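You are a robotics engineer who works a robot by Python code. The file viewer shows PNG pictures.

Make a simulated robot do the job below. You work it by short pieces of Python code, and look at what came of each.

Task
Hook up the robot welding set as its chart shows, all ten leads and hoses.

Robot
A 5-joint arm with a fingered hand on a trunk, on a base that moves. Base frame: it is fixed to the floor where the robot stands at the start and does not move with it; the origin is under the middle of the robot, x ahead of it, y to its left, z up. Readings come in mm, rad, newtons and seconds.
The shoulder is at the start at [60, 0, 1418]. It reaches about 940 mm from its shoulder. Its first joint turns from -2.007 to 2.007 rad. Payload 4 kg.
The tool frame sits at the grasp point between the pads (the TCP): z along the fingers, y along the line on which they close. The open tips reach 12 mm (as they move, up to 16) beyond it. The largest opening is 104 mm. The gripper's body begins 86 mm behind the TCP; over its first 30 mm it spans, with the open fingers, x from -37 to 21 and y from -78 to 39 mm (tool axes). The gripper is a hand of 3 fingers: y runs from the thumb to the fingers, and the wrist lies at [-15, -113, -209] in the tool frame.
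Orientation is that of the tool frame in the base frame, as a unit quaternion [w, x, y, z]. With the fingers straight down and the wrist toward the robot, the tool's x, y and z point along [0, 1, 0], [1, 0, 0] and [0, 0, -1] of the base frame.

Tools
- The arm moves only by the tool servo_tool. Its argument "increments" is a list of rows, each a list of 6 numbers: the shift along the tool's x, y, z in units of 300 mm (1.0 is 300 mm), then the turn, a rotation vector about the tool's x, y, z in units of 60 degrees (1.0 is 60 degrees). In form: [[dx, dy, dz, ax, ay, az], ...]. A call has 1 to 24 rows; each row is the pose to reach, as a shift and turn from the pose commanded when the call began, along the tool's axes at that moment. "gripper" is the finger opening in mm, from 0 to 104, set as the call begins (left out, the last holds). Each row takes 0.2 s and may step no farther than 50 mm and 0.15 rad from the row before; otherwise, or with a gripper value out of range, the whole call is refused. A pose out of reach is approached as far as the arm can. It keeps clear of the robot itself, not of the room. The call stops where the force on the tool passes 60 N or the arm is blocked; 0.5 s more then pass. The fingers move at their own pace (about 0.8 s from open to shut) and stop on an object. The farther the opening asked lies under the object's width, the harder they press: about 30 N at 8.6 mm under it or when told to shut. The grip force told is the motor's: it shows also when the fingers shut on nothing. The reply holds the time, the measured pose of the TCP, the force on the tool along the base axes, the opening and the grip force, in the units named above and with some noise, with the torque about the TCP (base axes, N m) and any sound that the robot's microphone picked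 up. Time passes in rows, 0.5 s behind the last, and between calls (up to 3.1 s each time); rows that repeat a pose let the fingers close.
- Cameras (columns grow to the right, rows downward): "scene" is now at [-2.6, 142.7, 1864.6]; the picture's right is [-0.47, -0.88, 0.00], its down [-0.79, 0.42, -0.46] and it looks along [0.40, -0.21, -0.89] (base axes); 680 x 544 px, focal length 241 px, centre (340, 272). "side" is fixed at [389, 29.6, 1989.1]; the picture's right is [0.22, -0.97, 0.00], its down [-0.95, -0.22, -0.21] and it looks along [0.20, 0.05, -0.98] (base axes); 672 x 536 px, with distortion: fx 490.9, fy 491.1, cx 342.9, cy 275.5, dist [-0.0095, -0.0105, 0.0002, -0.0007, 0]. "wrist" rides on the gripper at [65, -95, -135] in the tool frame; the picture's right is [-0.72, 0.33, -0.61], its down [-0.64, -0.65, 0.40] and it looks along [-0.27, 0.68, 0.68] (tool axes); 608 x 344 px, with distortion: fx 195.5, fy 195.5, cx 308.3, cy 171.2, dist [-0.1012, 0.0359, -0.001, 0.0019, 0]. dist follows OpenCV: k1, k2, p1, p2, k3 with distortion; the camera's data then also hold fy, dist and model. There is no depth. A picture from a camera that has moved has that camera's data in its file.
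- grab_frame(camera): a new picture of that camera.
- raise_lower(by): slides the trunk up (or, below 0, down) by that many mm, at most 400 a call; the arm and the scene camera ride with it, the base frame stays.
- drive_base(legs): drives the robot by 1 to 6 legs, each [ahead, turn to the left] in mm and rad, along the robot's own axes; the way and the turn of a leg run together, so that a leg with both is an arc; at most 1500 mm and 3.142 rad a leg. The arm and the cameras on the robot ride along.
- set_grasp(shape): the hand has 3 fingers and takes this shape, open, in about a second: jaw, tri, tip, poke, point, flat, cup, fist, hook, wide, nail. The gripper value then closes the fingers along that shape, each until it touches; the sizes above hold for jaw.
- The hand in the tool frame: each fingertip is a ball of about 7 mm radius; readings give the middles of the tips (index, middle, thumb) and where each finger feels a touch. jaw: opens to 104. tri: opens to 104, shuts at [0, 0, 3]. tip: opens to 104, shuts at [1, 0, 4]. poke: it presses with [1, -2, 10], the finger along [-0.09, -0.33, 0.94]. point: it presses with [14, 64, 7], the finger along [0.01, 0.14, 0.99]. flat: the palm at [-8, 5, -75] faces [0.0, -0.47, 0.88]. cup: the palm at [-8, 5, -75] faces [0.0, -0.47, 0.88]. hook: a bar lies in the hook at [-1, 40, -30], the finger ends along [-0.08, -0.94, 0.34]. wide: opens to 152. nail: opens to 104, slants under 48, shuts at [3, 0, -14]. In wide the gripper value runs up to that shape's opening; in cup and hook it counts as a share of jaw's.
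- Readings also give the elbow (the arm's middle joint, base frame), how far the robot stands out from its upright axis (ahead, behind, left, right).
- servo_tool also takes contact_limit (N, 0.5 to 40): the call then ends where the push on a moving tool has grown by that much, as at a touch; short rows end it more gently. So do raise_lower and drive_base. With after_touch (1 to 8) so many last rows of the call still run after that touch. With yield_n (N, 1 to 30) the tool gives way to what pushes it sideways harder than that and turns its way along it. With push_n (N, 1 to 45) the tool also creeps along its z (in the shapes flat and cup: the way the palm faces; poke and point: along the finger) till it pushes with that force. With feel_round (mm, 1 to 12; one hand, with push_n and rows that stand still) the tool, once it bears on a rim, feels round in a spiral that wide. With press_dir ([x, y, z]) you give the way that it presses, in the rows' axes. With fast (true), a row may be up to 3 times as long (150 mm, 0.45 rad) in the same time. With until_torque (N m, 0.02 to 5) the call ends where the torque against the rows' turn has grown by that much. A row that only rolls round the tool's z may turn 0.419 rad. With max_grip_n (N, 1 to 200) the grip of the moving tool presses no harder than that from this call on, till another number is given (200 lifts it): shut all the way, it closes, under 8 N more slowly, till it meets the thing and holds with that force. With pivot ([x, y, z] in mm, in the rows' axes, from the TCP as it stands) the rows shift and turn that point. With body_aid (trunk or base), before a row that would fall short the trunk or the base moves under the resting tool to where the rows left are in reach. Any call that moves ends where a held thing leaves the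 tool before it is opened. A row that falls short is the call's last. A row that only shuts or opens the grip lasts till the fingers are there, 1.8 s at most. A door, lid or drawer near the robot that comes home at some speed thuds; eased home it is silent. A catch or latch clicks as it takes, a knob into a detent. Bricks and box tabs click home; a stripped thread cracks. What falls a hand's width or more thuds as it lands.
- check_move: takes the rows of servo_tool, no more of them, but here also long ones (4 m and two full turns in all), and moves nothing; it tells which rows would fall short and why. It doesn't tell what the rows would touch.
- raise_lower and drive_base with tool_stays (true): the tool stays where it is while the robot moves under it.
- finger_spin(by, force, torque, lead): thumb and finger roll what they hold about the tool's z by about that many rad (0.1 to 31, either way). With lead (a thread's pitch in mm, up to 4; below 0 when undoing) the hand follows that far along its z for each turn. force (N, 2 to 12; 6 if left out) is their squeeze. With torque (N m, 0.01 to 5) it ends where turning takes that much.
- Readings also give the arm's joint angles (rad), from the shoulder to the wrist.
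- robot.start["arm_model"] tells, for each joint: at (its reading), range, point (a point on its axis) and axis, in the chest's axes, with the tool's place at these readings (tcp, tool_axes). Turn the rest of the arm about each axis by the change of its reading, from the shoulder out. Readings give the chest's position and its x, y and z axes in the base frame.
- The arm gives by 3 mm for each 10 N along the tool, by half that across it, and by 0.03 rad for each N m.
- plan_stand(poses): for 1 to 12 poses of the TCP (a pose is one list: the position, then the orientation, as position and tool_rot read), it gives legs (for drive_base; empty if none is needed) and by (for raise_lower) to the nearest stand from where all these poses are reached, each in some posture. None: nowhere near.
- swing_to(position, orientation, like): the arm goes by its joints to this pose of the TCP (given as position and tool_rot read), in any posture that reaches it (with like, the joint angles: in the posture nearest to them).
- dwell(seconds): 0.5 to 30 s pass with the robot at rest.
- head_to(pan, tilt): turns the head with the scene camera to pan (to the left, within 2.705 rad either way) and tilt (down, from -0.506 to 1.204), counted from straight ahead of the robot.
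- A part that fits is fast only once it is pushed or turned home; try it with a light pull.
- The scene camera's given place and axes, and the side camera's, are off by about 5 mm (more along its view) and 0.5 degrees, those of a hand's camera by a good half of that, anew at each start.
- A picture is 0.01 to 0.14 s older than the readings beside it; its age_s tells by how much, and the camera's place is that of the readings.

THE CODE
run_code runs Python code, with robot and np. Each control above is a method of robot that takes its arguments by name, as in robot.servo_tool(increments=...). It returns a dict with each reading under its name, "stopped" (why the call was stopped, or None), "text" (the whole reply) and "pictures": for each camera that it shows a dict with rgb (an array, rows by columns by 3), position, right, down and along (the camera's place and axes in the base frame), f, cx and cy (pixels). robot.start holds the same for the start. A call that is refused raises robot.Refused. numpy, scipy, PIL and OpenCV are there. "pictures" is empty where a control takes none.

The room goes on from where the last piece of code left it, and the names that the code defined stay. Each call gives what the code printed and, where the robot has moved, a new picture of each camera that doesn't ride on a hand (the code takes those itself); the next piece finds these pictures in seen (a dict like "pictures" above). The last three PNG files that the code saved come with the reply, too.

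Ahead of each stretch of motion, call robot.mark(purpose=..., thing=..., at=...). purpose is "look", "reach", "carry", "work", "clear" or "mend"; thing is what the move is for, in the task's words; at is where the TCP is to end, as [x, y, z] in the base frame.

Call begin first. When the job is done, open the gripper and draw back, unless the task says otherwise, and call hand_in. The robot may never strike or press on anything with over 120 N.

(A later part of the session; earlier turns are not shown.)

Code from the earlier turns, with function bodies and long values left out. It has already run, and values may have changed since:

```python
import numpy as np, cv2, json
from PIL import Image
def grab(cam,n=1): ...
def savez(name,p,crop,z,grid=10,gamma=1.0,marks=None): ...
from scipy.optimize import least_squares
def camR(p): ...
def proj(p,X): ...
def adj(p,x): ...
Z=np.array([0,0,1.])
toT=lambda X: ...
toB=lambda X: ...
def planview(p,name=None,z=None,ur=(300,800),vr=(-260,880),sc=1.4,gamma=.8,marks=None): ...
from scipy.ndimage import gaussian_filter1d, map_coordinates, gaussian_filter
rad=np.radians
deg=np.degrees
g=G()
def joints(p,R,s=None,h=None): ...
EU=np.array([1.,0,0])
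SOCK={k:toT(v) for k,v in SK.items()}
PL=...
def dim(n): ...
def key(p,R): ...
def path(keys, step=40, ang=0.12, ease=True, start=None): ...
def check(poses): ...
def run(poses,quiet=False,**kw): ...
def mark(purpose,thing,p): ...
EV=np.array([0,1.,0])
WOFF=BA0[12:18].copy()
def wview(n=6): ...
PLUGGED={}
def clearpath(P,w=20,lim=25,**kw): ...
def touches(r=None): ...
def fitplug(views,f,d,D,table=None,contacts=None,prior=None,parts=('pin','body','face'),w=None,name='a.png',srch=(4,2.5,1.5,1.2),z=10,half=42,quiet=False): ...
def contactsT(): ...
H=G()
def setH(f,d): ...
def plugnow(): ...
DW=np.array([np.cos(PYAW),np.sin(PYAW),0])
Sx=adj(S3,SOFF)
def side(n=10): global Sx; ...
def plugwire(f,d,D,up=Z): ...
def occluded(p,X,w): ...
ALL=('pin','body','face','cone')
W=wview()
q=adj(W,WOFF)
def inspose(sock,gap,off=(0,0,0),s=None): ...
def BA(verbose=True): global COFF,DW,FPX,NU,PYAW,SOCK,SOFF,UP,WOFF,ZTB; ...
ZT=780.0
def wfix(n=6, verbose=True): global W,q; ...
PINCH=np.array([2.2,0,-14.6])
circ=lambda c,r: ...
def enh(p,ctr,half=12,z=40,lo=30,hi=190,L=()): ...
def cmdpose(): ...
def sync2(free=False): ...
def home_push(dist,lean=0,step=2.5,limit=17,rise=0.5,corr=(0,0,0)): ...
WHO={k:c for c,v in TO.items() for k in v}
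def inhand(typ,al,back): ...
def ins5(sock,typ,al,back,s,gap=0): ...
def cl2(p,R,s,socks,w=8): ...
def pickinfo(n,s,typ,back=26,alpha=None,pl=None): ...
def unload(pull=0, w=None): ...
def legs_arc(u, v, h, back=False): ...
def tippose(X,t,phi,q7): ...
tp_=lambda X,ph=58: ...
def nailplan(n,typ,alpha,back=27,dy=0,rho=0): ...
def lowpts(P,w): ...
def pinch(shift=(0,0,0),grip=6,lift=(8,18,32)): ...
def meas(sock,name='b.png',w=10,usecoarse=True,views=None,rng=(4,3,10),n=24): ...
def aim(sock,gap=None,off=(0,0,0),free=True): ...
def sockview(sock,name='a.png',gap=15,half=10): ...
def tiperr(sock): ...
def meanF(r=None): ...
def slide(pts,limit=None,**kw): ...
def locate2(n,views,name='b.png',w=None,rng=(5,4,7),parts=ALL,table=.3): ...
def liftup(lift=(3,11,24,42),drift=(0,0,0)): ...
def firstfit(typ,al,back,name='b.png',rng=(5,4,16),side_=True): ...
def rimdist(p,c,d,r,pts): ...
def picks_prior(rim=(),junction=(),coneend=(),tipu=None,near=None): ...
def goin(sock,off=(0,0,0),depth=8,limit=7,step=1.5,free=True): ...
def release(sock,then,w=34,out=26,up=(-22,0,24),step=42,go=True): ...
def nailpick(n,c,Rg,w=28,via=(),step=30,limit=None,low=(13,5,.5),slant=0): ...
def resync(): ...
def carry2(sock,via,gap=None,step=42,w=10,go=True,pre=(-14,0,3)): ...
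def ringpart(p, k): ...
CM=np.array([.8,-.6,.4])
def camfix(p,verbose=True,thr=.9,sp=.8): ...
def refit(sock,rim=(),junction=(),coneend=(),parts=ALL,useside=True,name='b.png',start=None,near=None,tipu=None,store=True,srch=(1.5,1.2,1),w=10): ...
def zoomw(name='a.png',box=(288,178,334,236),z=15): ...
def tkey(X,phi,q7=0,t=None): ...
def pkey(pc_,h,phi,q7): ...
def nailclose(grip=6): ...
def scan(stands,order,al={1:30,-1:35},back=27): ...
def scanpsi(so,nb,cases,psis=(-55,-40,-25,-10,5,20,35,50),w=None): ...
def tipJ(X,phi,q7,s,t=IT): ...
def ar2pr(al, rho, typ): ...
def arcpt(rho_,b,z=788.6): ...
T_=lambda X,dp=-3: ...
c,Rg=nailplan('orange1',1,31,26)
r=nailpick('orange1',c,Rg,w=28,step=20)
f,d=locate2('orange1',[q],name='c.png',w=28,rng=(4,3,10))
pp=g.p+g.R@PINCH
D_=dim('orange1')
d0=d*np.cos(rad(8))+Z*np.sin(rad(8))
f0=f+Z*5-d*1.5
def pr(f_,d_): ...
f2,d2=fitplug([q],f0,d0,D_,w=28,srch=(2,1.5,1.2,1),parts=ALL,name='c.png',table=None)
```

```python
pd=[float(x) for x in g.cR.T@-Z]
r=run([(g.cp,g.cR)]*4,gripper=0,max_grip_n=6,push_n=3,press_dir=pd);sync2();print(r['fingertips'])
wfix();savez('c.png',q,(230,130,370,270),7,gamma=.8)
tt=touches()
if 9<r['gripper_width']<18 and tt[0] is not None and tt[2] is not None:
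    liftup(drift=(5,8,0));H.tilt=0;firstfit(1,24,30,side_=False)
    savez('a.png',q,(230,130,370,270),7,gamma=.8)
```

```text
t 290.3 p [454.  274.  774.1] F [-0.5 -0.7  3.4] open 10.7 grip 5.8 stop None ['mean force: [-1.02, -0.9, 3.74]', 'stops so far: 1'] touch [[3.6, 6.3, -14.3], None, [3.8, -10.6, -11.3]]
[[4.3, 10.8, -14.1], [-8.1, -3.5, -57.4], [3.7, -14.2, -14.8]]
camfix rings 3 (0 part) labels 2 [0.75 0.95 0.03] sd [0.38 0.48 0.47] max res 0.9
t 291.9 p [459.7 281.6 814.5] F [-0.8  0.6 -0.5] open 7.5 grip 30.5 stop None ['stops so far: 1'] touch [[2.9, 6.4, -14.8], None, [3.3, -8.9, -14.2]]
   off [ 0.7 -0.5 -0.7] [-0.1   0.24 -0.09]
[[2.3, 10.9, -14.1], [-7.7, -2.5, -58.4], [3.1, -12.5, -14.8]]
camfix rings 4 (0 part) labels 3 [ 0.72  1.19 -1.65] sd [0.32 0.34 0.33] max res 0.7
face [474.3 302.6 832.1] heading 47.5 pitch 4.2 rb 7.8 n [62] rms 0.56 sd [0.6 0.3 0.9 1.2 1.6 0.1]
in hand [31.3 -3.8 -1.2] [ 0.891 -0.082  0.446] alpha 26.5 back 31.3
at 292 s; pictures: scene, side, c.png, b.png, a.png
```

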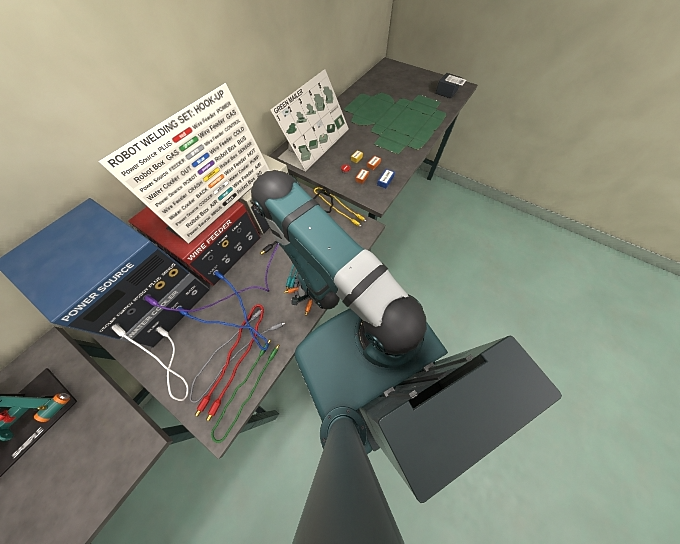

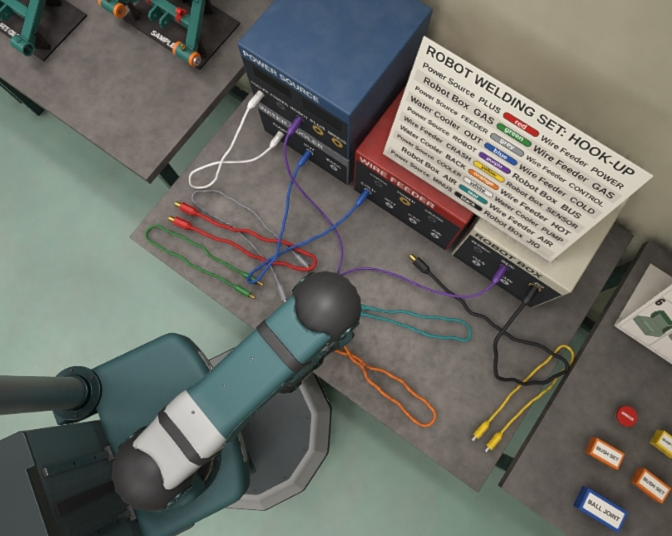

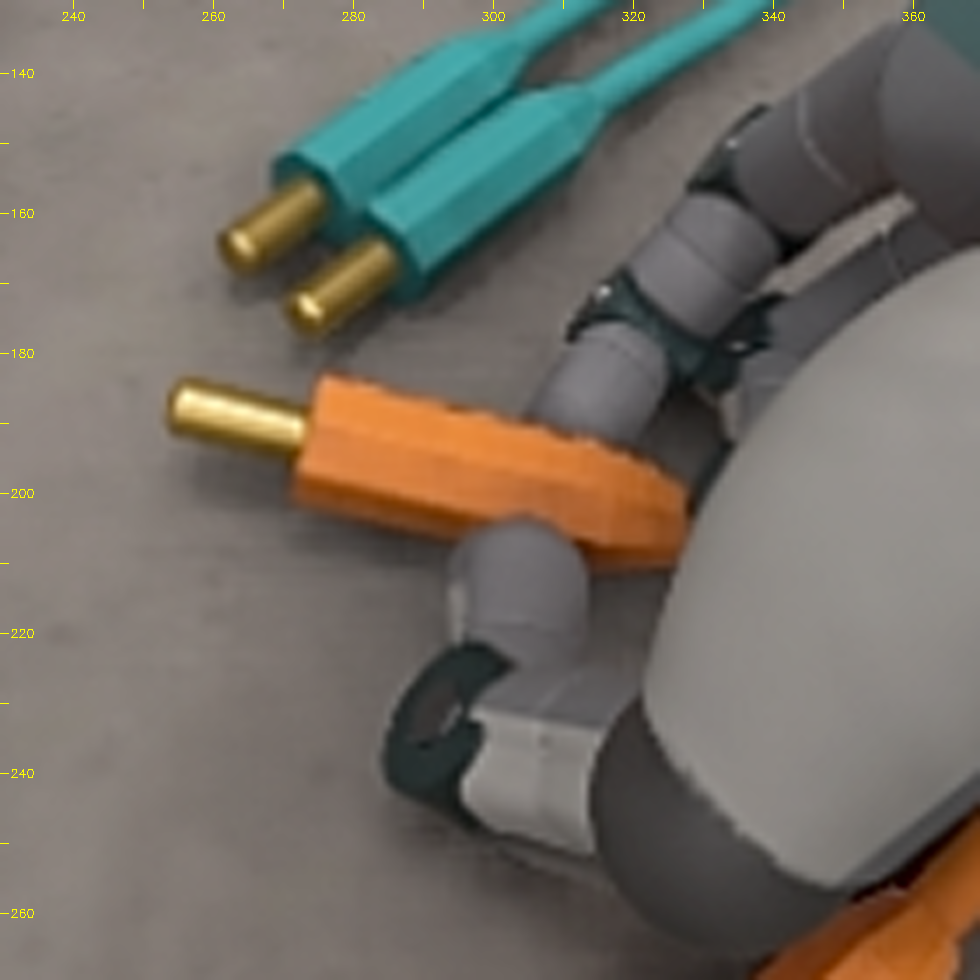

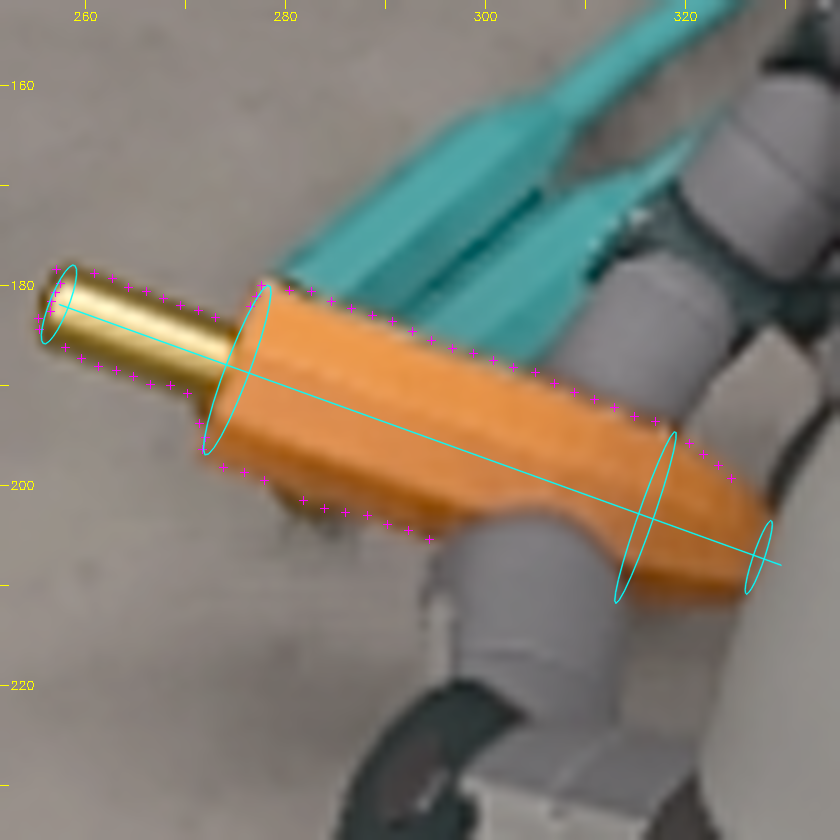

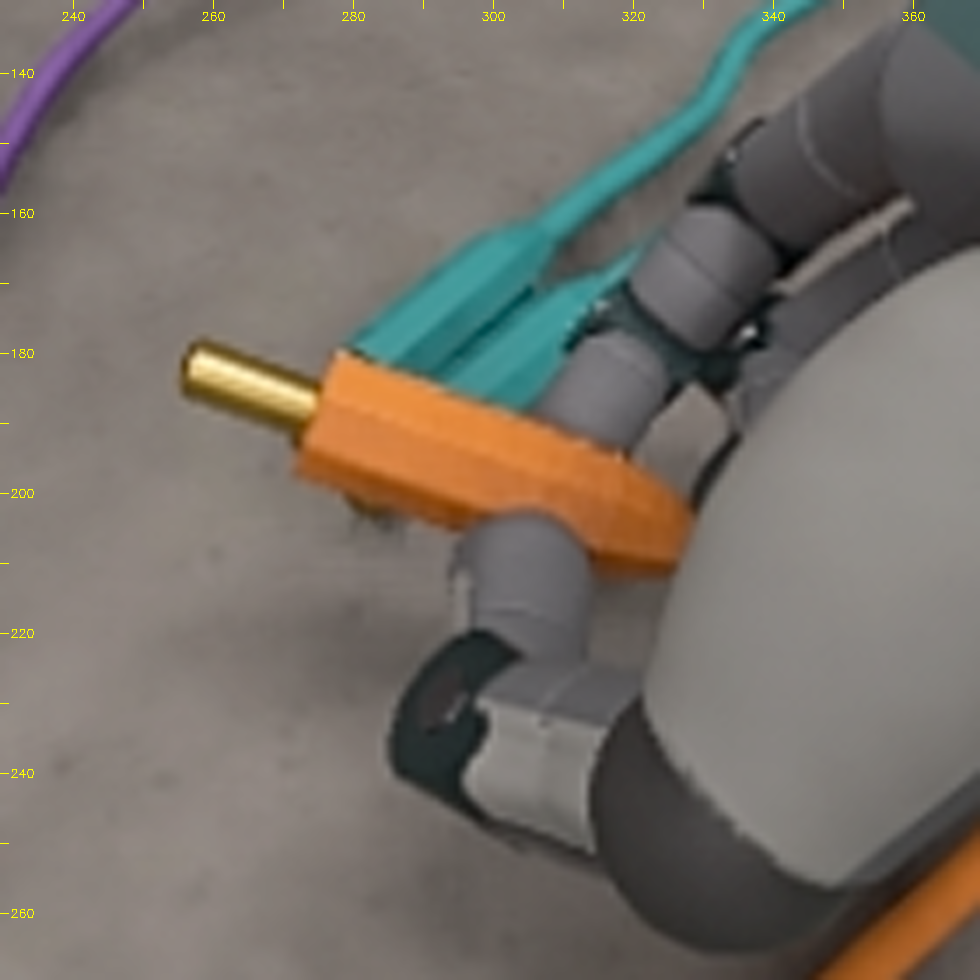

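```python
kc=key(g.cp,g.cR);k0=key(*inspose('WF_HOT',24));print(k0[:3],deg(k0[3:]),deg(kc[3:]))
def viak(v):return np.r_[v[:3],kc[3:]*(1-v[3])+k0[3:]*v[3]+[rad(v[4]) if len(v)>4 else 0,0]]
P=path([viak((510,320,870,.25,14)),viak((590,350,920,.55,10))],step=32)
print(len(P),[round(joints(*x)['D']) for x in P],check(P)[:25])
if check(P).startswith('every'):
    mark('carry','orange hose',P[-1][0]);run(P);side(10);wfix()
    planview(Sx,'a.png',ur=(300,800),vr=(-260,880),sc=1.4);savez('b.png',q,(0,0,608,344),2.5,gamma=.8)
```

```text
[715.546 342.468 821.543] [ 72.098 109.149] [43.2   45.044]
9 [322, 322, 329, 343, 359, 377, 395, 409, 416] every row is in reach
fin
t 294.2 p [590.6 348.5 921.1] F [-0.7  1.2 -0.4] open 7.7 grip 29.9 stop None ['stops so far: 1'] touch [[2.8, 5.7, -15.7], None, [2.9, -9.0, -15.1]]
   off [ 0.6 -1.5  1.1] [-0.19  0.06  0.18]
camfix rings 7 (0 part) labels 8 [-0.8   0.82  0.58] sd [0.23 0.3  0.16] max res 1.6
at 294 s; pictures: scene, side, a.png, b.png
```

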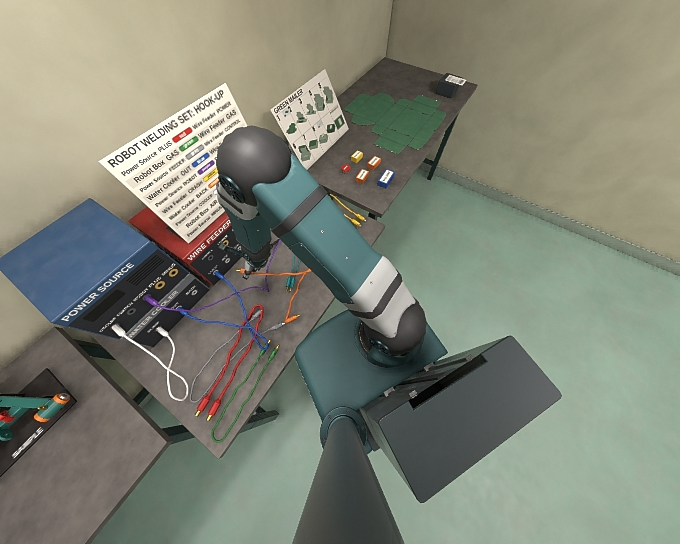

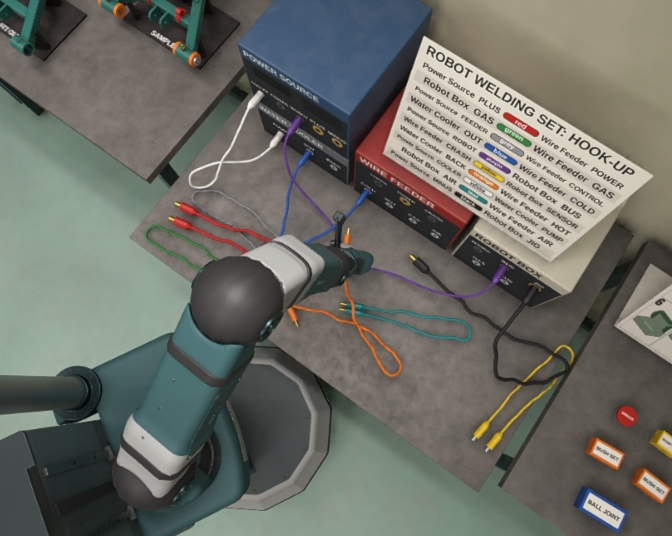

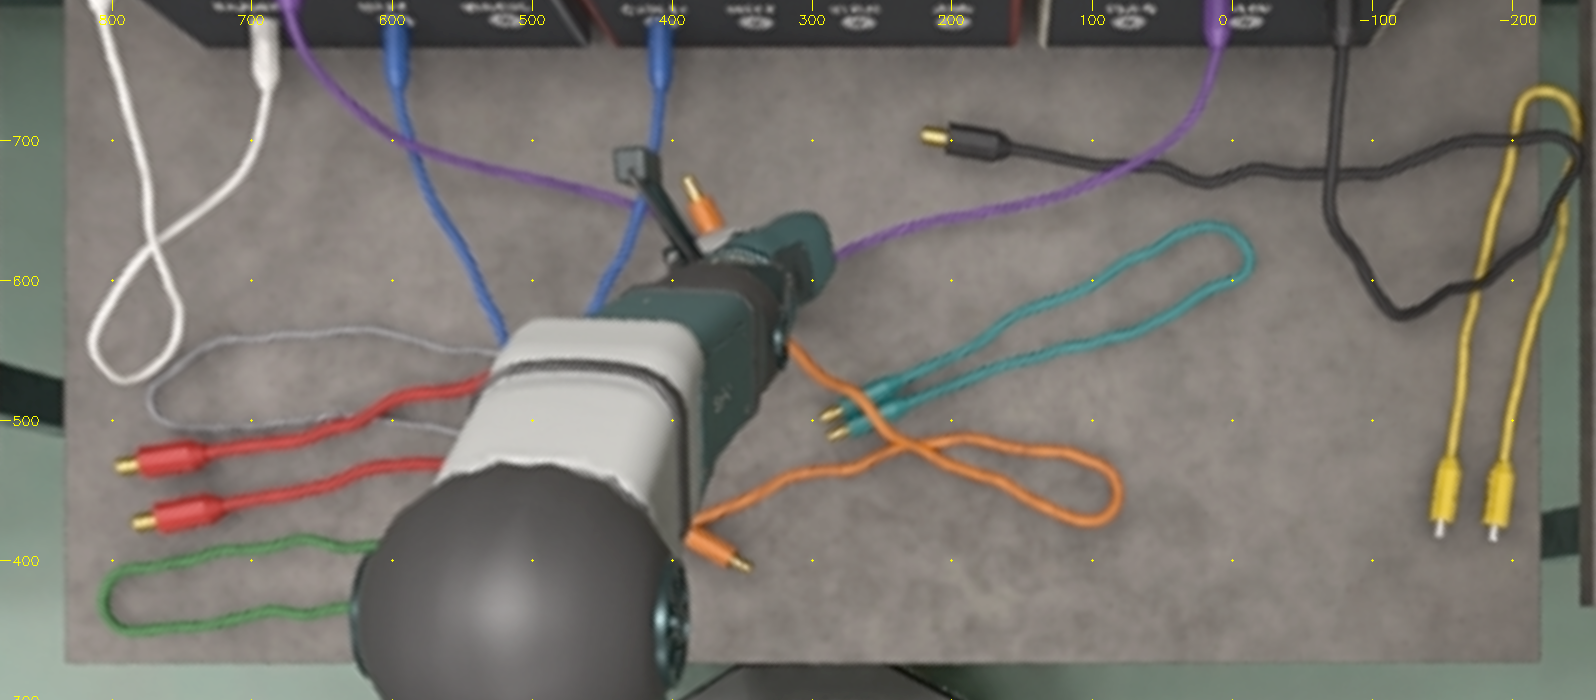

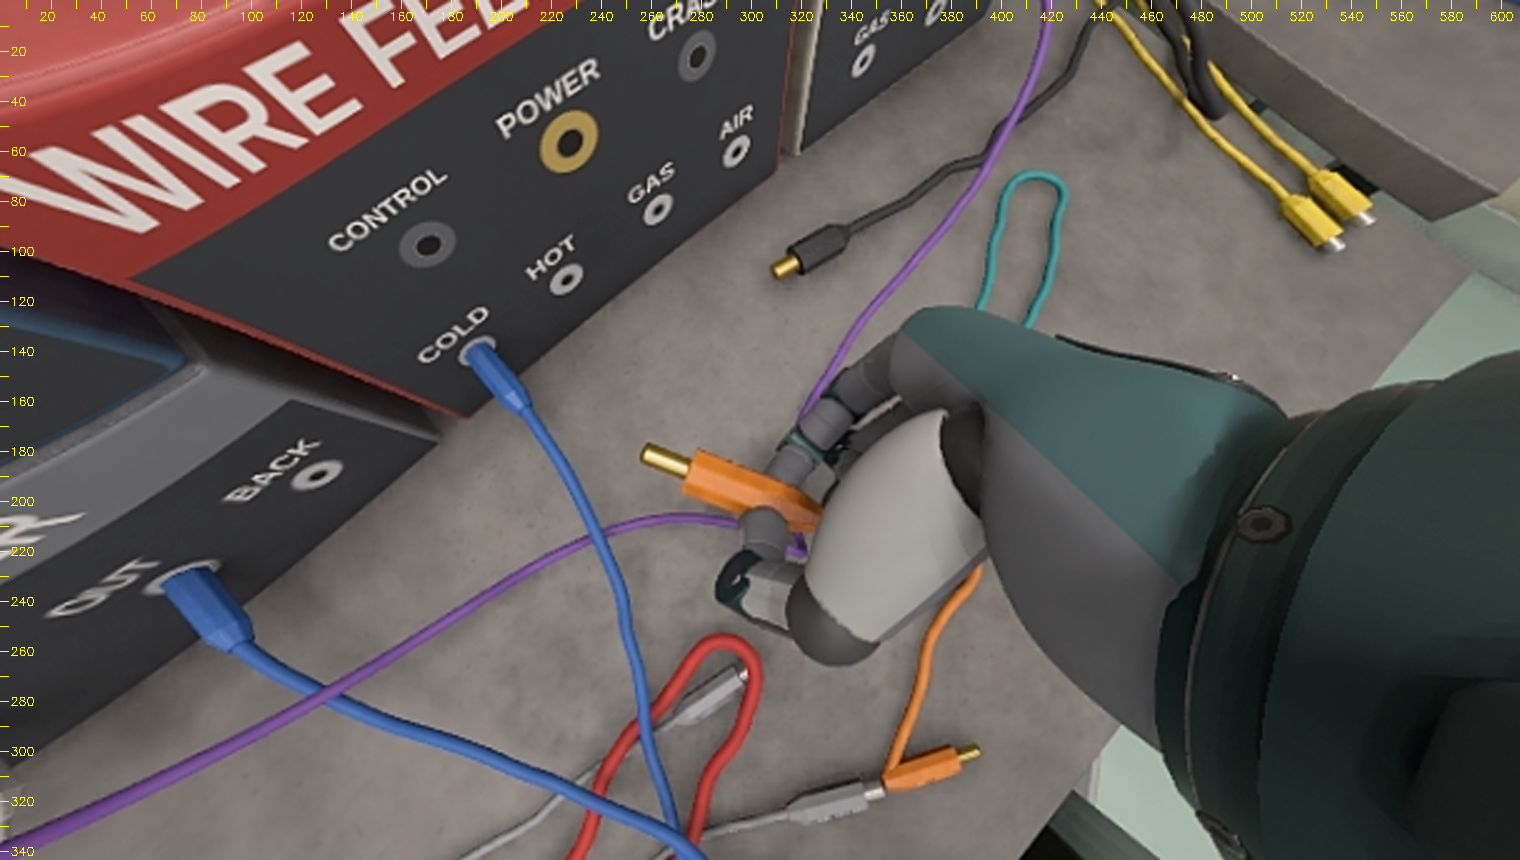

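```python
f,d=plugnow();f2,d2=fitplug([q,Sx],f,d,dim(H.n),contacts=contactsT(),w=8,srch=(2,1.5,1.2,1),parts=ALL,name=None);setH(f2,d2);print(H.f,H.d);sync2(True)
ok=carry2('WF_HOT',via=[(660,345,875,.65,2)],pre=(-12,0,6),step=30)
if ok:
    meas('WF_HOT',usecoarse=False,w=8);planview(Sx,'c.png',ur=(300,800),vr=(-260,880),sc=1.4);savez('a.png',q,(180,100,380,270),6,gamma=.8)
```

```text
face [617.9 355.5 935.7] heading 25.6 pitch 2.0 rb 7.7 n [62, 33] rms 0.58 sd [0.2 0.1 1.  0.3 1.8 0.1]
[31.5   -4.041 -2.956] [ 0.909 -0.076  0.41 ]
8 final D590 r555 radial-1 j1 27 j2 1.23 j4 1.35 j6 0.28 roll107 pitch74 {'WF': (-3.7, 33, 0)} way {} D 430..567 every row is in reach

t 296.3 p [716.8 342.9 820.3] F [ 0.2  0.1 -0.5] open 7.7 grip 30.1 stop None ['stops so far: 1'] touch [[2.1, 5.5, -14.7], None, [4.1, -7.5, -14.5]]
   off [ 1.3  0.6 -0.4] [-0.02 -0.05  0.14]
camfix: no landmarks
face [744.3 333.6 829.5] heading 1.4 pitch -5.2 rb 7.8 n [63, 8] rms 0.50 sd [0.2 0.1 1.  0.3 1.7 0.1]
  moved in hand [-1.   1.8  2.7] [-2.   2.5  4.3]
  in hand [30.5 -2.2 -0.2] [ 0.874 -0.032  0.486] defl [ 1.  -0.7 -1.1]
tip-socket [-7.   0.2 -5.9] face gap 22.9 yaw 1.3 pitch -5.2
at 297 s; pictures: scene, side, b.png, c.png, a.png
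```

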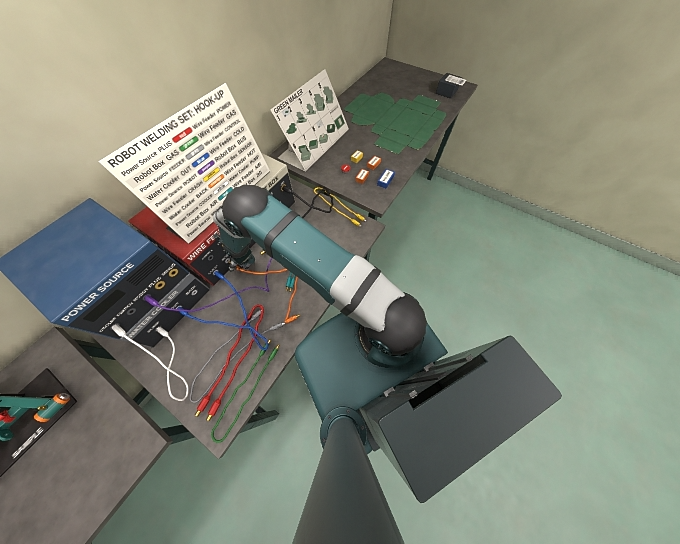

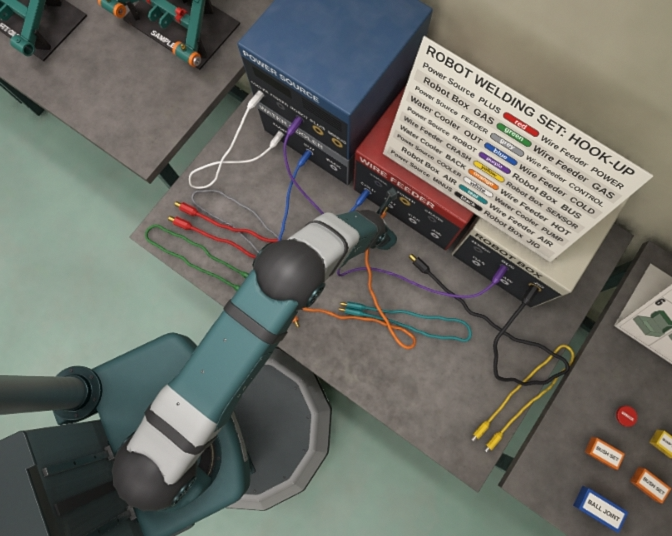

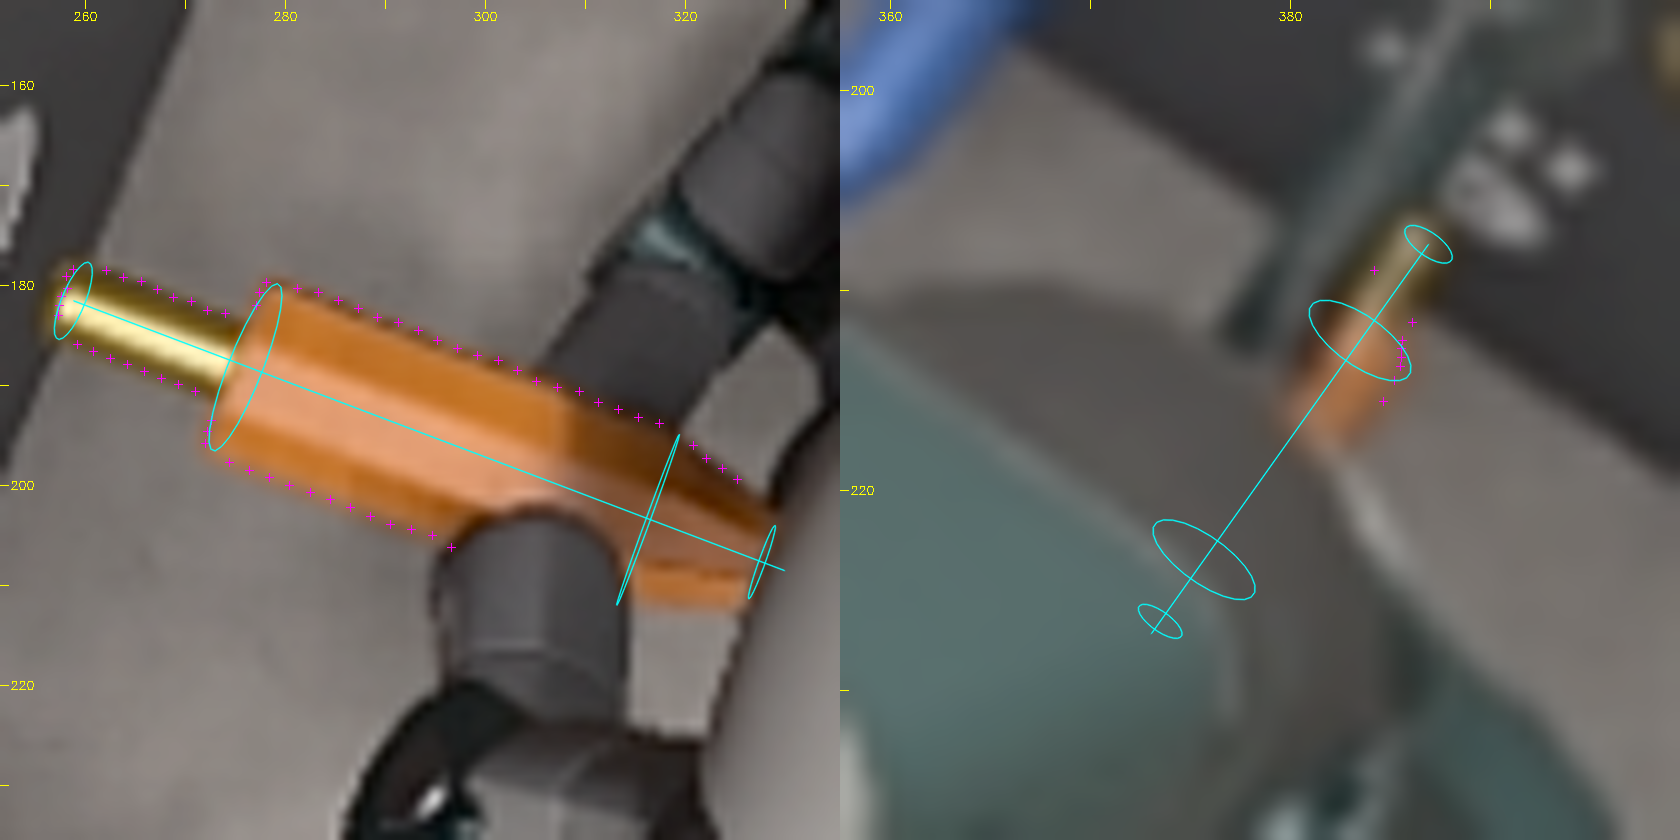

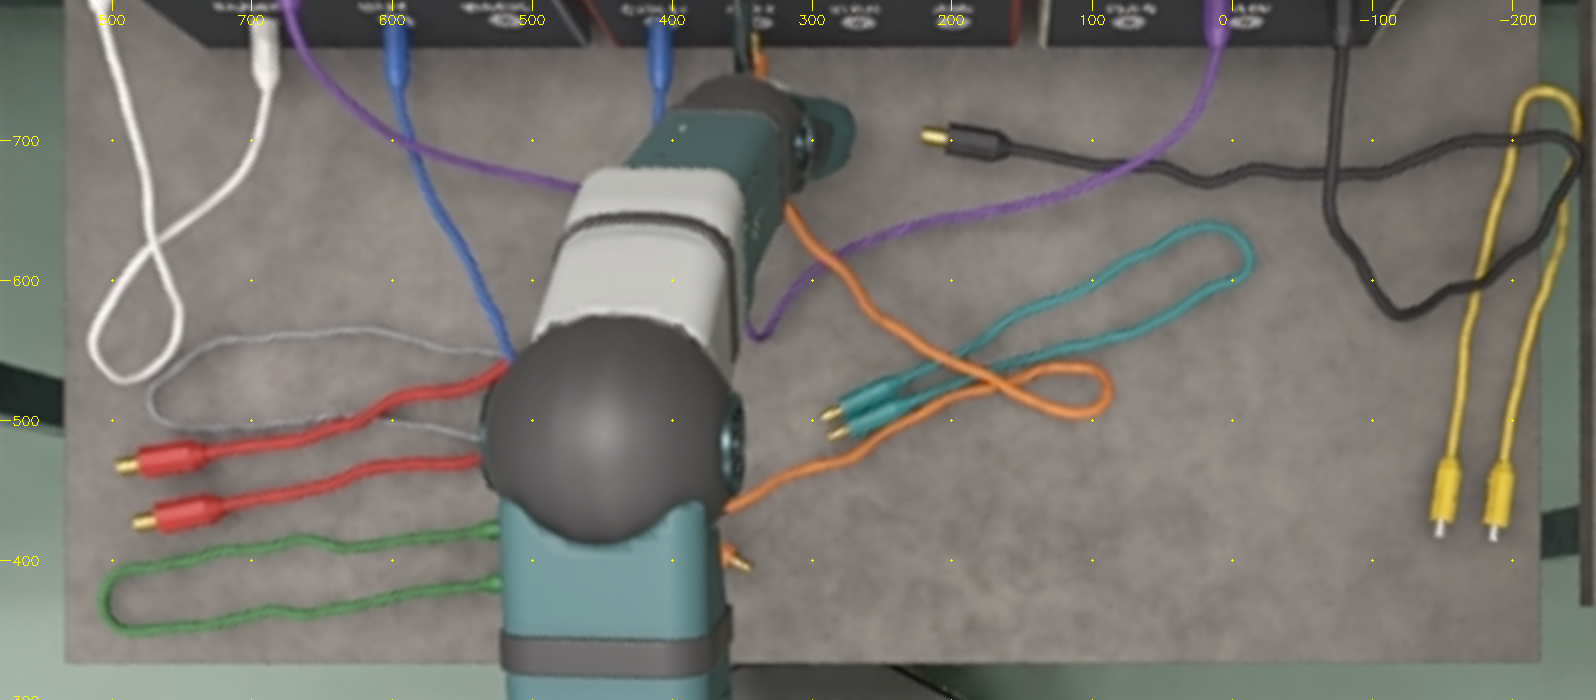

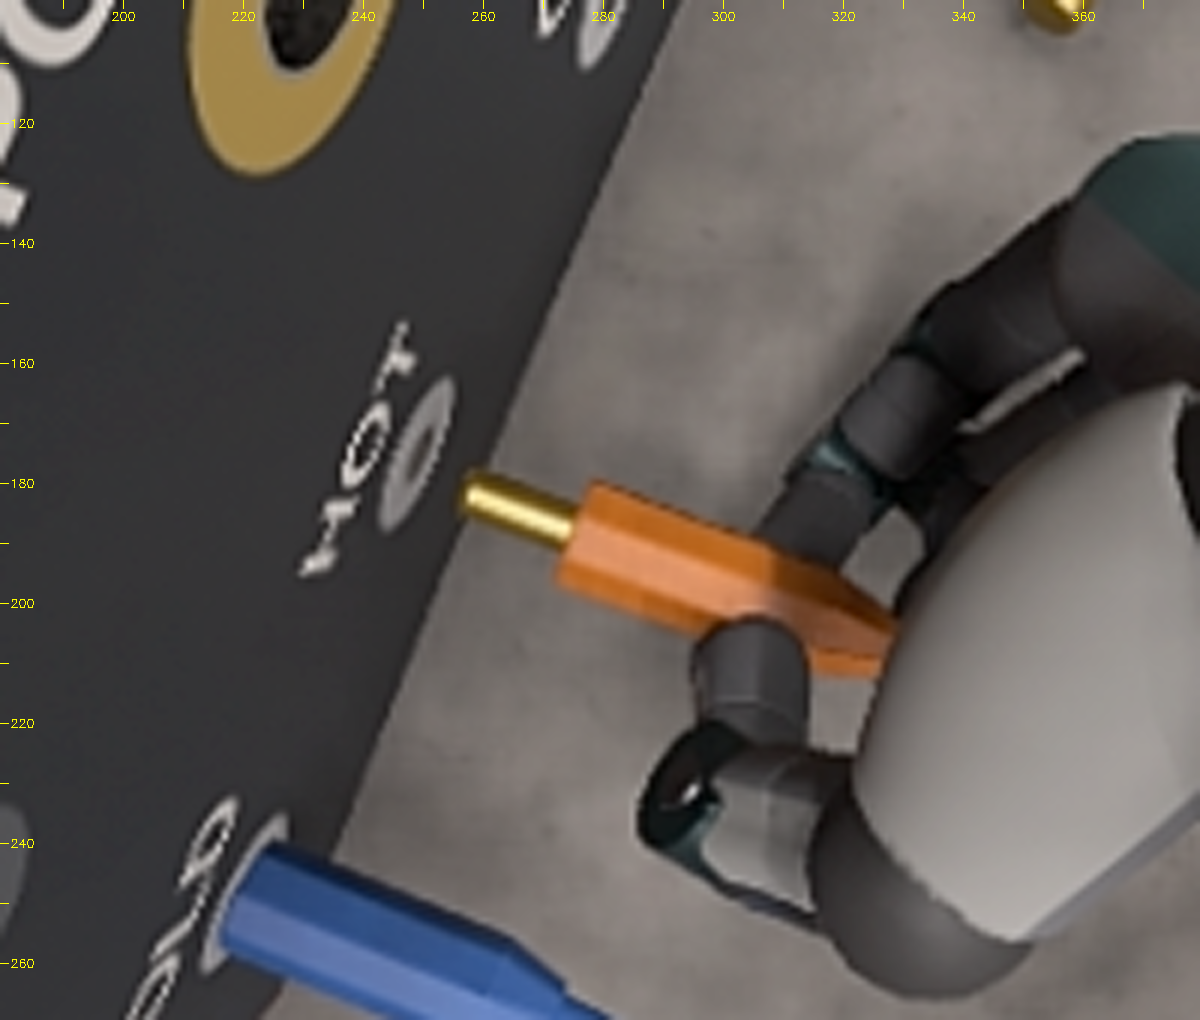

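```python
def camfix2(p,verbose=True,name=None,sp=1.2,maxd=330):
    q0=adj(p,WOFF);G_=np.sqrt(p['fl'].mean(-1)+4);cam=toT(q0['position']);a=np.linspace(0,2*np.pi,60,endpoint=False);X=[];Tn=[];In=[]
    for k,S in SOCK.items():
        if np.linalg.norm(S-cam)>maxd or S[0]-cam[0]<8:continue
        r_=dim(WHO[k])['ring'];e=np.cos(a)[:,None]*EV+np.sin(a)[:,None]*Z;x=S+r_*e;c=(toB(x)-q0['position'])@camR(q0);uv=proj(q0,toB(x))
        ok=(c[:,2]>30)&(np.hypot(c[:,0],c[:,1])<1.7*c[:,2])&(uv[:,0]>6)&(uv[:,0]<602)&(uv[:,1]>6)&(uv[:,1]<338)&~occluded(q0,x-EU,14)
        pl=[(S,DW,dim(WHO[k]))] if k in PLUGGED else []
        if H.n:pl.append((*plugnow(),dim(H.n)))
        for f_,d_,D_ in pl:   # hidden by a plug
            v=x-cam;L=np.linalg.norm(v,axis=1);v=v/L[:,None]
            for t_ in np.arange(-D_['pin'] if f_ is not S else 1,46,3.):
                C=f_-t_*d_-cam;tt=v@C;ok&=~((C@C-tt*tt<((D_['r'] if t_>-1 else D_['pr'])+2)**2)&(tt<L))
        X+=list(x[ok]);Tn+=list((-np.sin(a)[:,None]*EV+np.cos(a)[:,None]*Z)[ok]);In+=list(-e[ok])
    if len(X)<20:print('camfix2: no rings');return np.r_[CM,0,0,0]
    X,Tn,In=map(np.array,(X,Tn,In));uv=proj(q0,toB(X));tv=proj(q0,toB(X+.01*Tn))-uv;tv/=np.linalg.norm(tv,axis=1)[:,None];nv=tv[:,::-1]*[1,-1]
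    nv*=np.sign(((proj(q0,toB(X+.01*In))-uv)*nv).sum(1))[:,None];smp=lambda Q:map_coordinates(G_,[Q[...,1],Q[...,0]],order=1,mode='nearest')
    best=max(((np.clip(smp(u_+nv*.9)-smp(u_-nv*.9),-1,3).sum(),tuple(x)) for x in np.mgrid[-4:4.1:1,-4:4.1:1,-4:4.1:2].reshape(3,-1).T for u_ in [proj(adj(p,WOFF+np.r_[x,0,0,0]),toB(X))]))
    x=np.r_[best[1],0,0,0.];ss=np.arange(-2,2.01,.125);I2=p['fl'].mean(-1)
    for it in range(2):
        uv=proj(adj(p,WOFF+x),toB(X));Q=uv[:,None]+ss[None,:,None]*nv[:,None];I=map_coordinates(I2,[Q[...,1],Q[...,0]],order=3,mode='nearest');gr=I[:,8:]-I[:,:-8];i=gr.argmax(1);ok=(i>0)&(i<gr.shape[1]-1)&(gr.max(1)>9)
        ob=uv+ss[4:-4][i][:,None]*nv
        rs=lambda y:np.r_[(((proj(adj(p,WOFF+y[:6]),toB(X))-ob)*nv).sum(1)-y[6])[ok]/.45,(y[:3]-CM)/sp,y[3:6]/.001,y[6]/.3]
        o=least_squares(rs,np.r_[x,0],x_scale=[1,1,1,.003,.003,.003,1],loss='soft_l1');x=o.x[:6]
    if verbose:print('camfix2 pts',ok.sum(),x[:3].round(2),'sd',np.sqrt(np.diag(np.linalg.inv(o.jac.T@o.jac)))[:3].round(2),'rms px %.2f bias %.2f'%(np.sqrt(np.mean(o.fun[:-7]**2))*.45,o.x[6]))
    if name:
        im=savez(None,p,(100,0,420,344),3,gamma=.8)
        for u_ in proj(adj(p,WOFF+x),toB(X))[ok]:cv2.circle(im,tuple(((u_-[100,0]+.5)*3).astype(int)),1,(255,0,255),-1)
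        Image.fromarray(im).save(name)
    return x
def wfix2(n=8,verbose=True,name=None):
    global W,q
    W=wview(n);x=camfix2(W,verbose,name);q=adj(W,WOFF+x);dp=toT(camR(W)@x[:3])
    q['tp']=W['tp']+dp;g.p=q['tp'].copy();g.R=W['tR'].copy();return q
wfix2(name='c.png');print(g.p)
_occ=occluded
def occluded(p,X,w):
    if 'tp' not in p and NOOCC:return np.linalg.norm(X-(g.p+g.R@PINCH),axis=1)<NOOCC
    return _occ(p,X,w)
NOOCC=20;side(40)
f,d=plugnow();f2,d2=fitplug([q,Sx],f,d,dim(H.n),contacts=contactsT(),w=8,srch=(1.5,1.2,1),parts=('pin','body','face'),name='b.png');NOOCC=0
print('tip',(f2+16*d2-SOCK['WF_HOT']).round(1),(g.R.T@(f2-g.p)).round(1),(g.R.T@d2).round(3))
sc_=grab('scene',30);print(proj(sc_,toB(f2)))
Image.fromarray(np.hstack([enh(sc_,proj(sc_,toB(f2)),14,26),enh(sc_,proj(sc_,toB(f2)),14,26,L=plugwire(f2,d2,dim(H.n))+[circ(SOCK[k],dim(WHO[k])['ring']) for k in('WF_HOT','WF_COLD','WF_GAS','WF_POWER')])])).save('a.png')
```

```text
camfix2 pts 341 [-0.08  1.49 -0.45] sd [0.1  0.1  0.06] rms px 0.23 bias -0.18
[715.395 343.068 820.038]
face [743.  334.8 830.6] heading 1.2 pitch -4.3 rb 7.8 n [60, 27] rms 0.62 sd [0.2 0.1 0.9 0.3 1.5 0.1]
tip [-8.2  1.4 -4.5] [30.6 -2.5 -1. ] [ 0.881 -0.041  0.472]
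[229.37  264.299]
at 297 s; pictures: c.png, b.png, a.png
```

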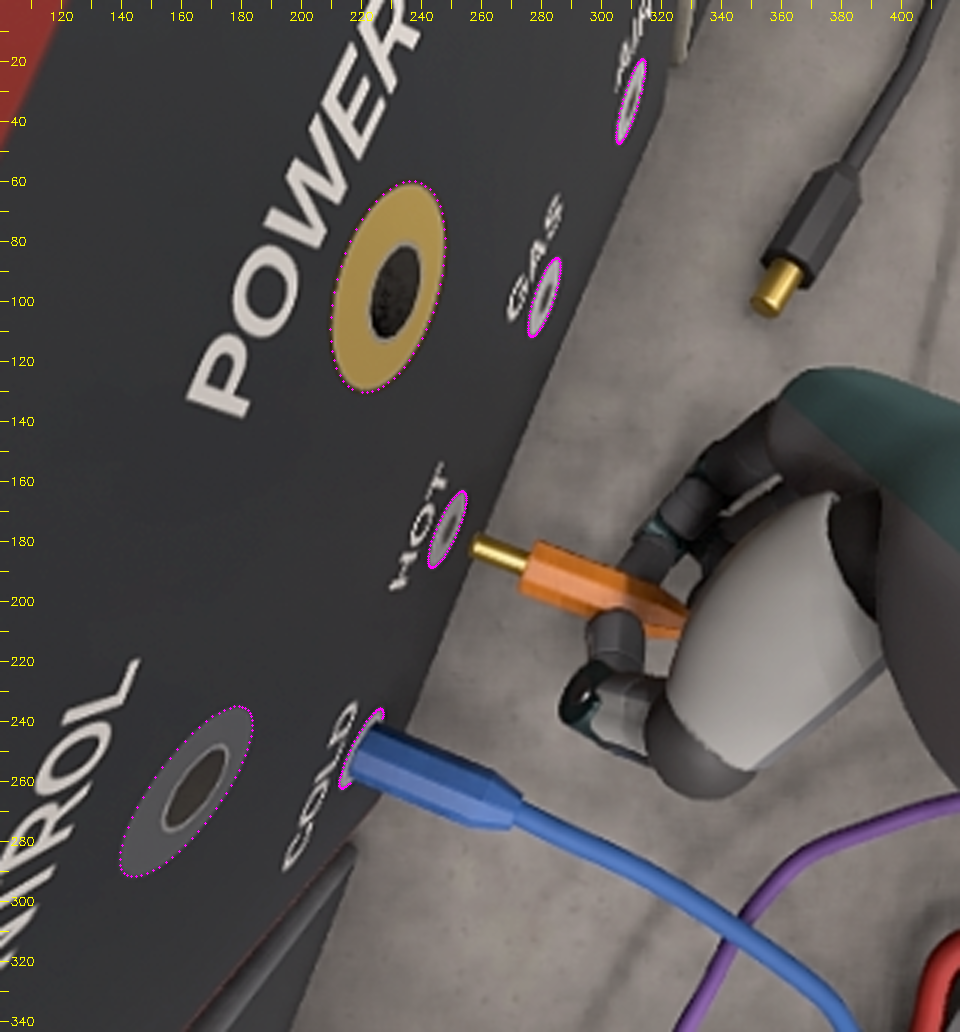

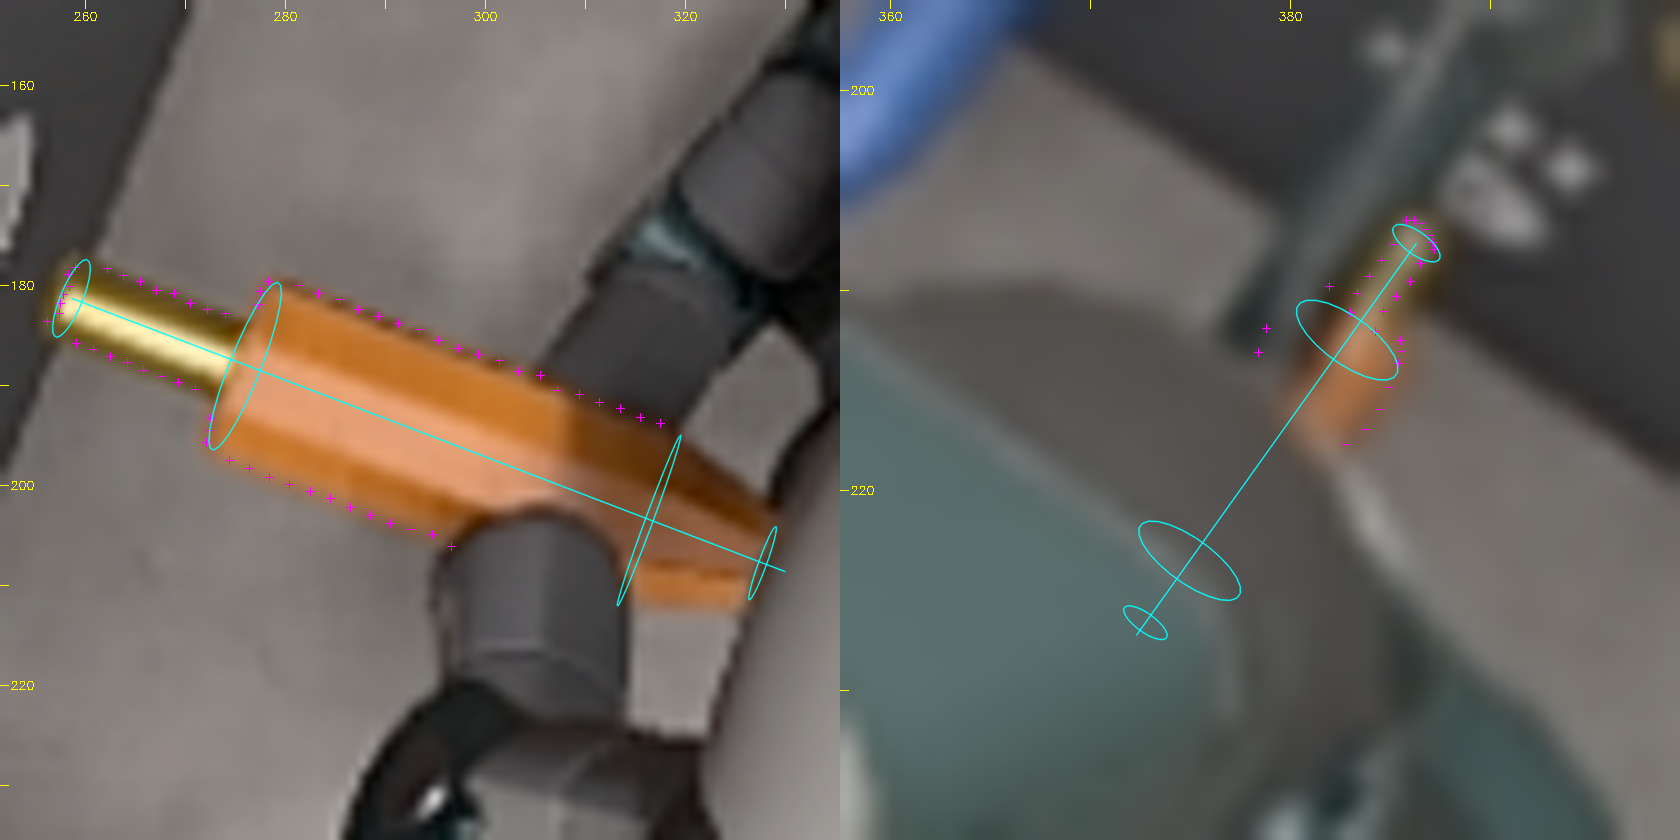

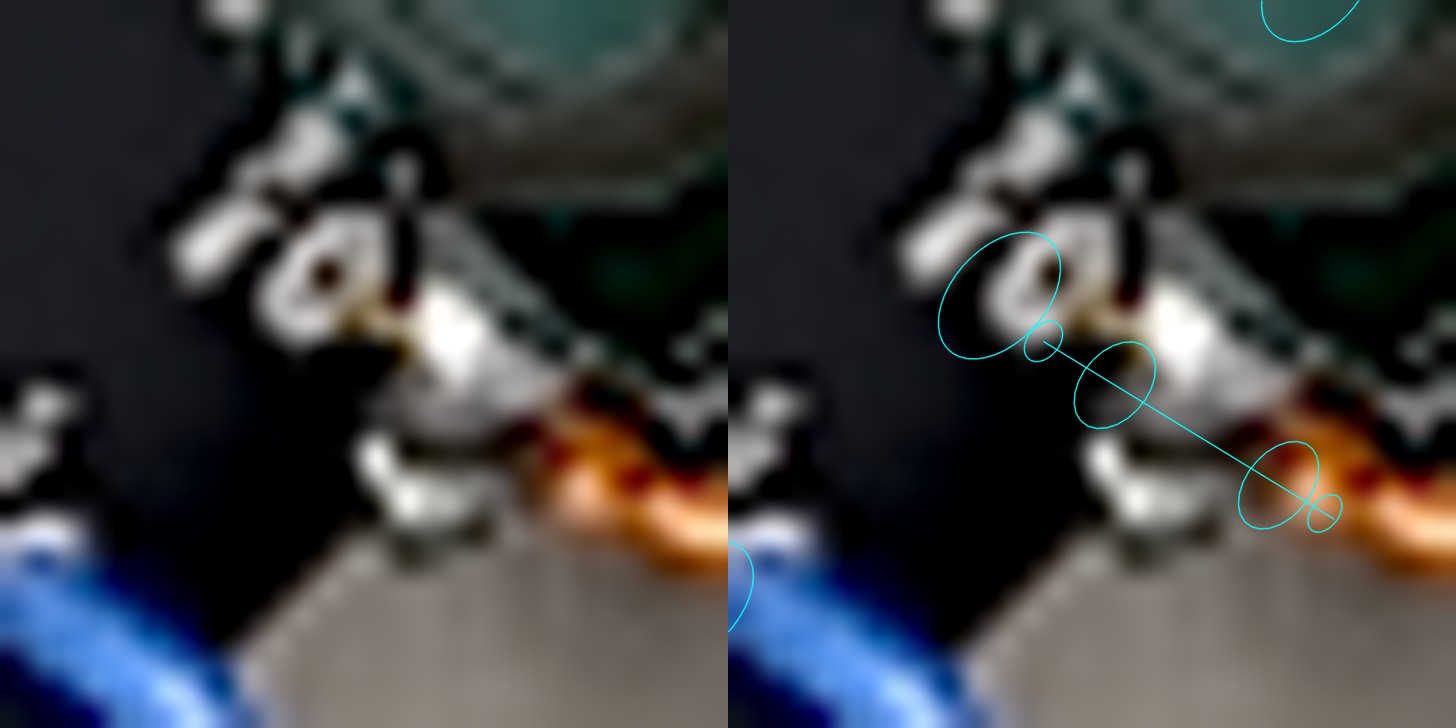

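```python
setH(f2,d2)
def meas2(sock,name='b.png',w=8,store=True,noocc=20,prior=None,parts=('pin','body','face'),srch=(1.5,1.2,1)):
    global NOOCC
    wfix2();side(32);f,d=plugnow();D_=dim(H.n)
    for lab,vs in(('wrist only',[q]),('both',[q,Sx])):
        NOOCC=noocc;f2,d2=fitplug(vs,f,d,D_,contacts=contactsT(),w=w,srch=srch,parts=parts,name=name if len(vs)>1 else None,prior=prior,quiet=True);NOOCC=0
        print(lab,'tip',(f2+D_['pin']*d2-SOCK[sock]).round(1),'yaw %.1f pitch %.1f'%(deg(np.arctan2(d2[1],d2[0])-PYAW),deg(np.arcsin(d2[2]))),'in hand',(g.R.T@(f2-g.p)).round(1),(g.R.T@d2).round(3))
    if store:setH(f2,d2)
    print('defl',(g.p-g.cp).round(1));return f2,d2
print(clearpath([inspose('WF_HOT',19),inspose('WF_HOT',8)],8,30))
aim('WF_HOT');meas2('WF_HOT');sockview('WF_HOT','c.png',gap=19);savez('a.png',q,(230,150,330,220),12,gamma=.8)
```

```text
{'WF': (17.3, 33, 1)}
t 297.5 p [720.7 342.3 821.7] F [-1.  -0.3 -0.9] open 7.6 grip 29.9 stop None ['stops so far: 1'] touch [[3.0, 6.6, -14.1], None, [4.5, -7.9, -15.6]]
camfix2 pts 332 [-0.17  0.22 -0.27] sd [0.11 0.1  0.07] rms px 0.24 bias -0.17
wrist only tip [-3.7  0.4 -1. ] yaw 0.3 pitch -0.7 in hand [30.1 -1.8 -0.1] [ 0.878 -0.036  0.478]
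both tip [-3.6  0.6 -2.8] yaw 0.6 pitch -3.0 in hand [29.7 -1.1  0.9] [ 0.862 -0.014  0.507]
defl [-0.8  0.1  0.6]
at 298 s; pictures: scene, side, b.png, c.png, a.png
```

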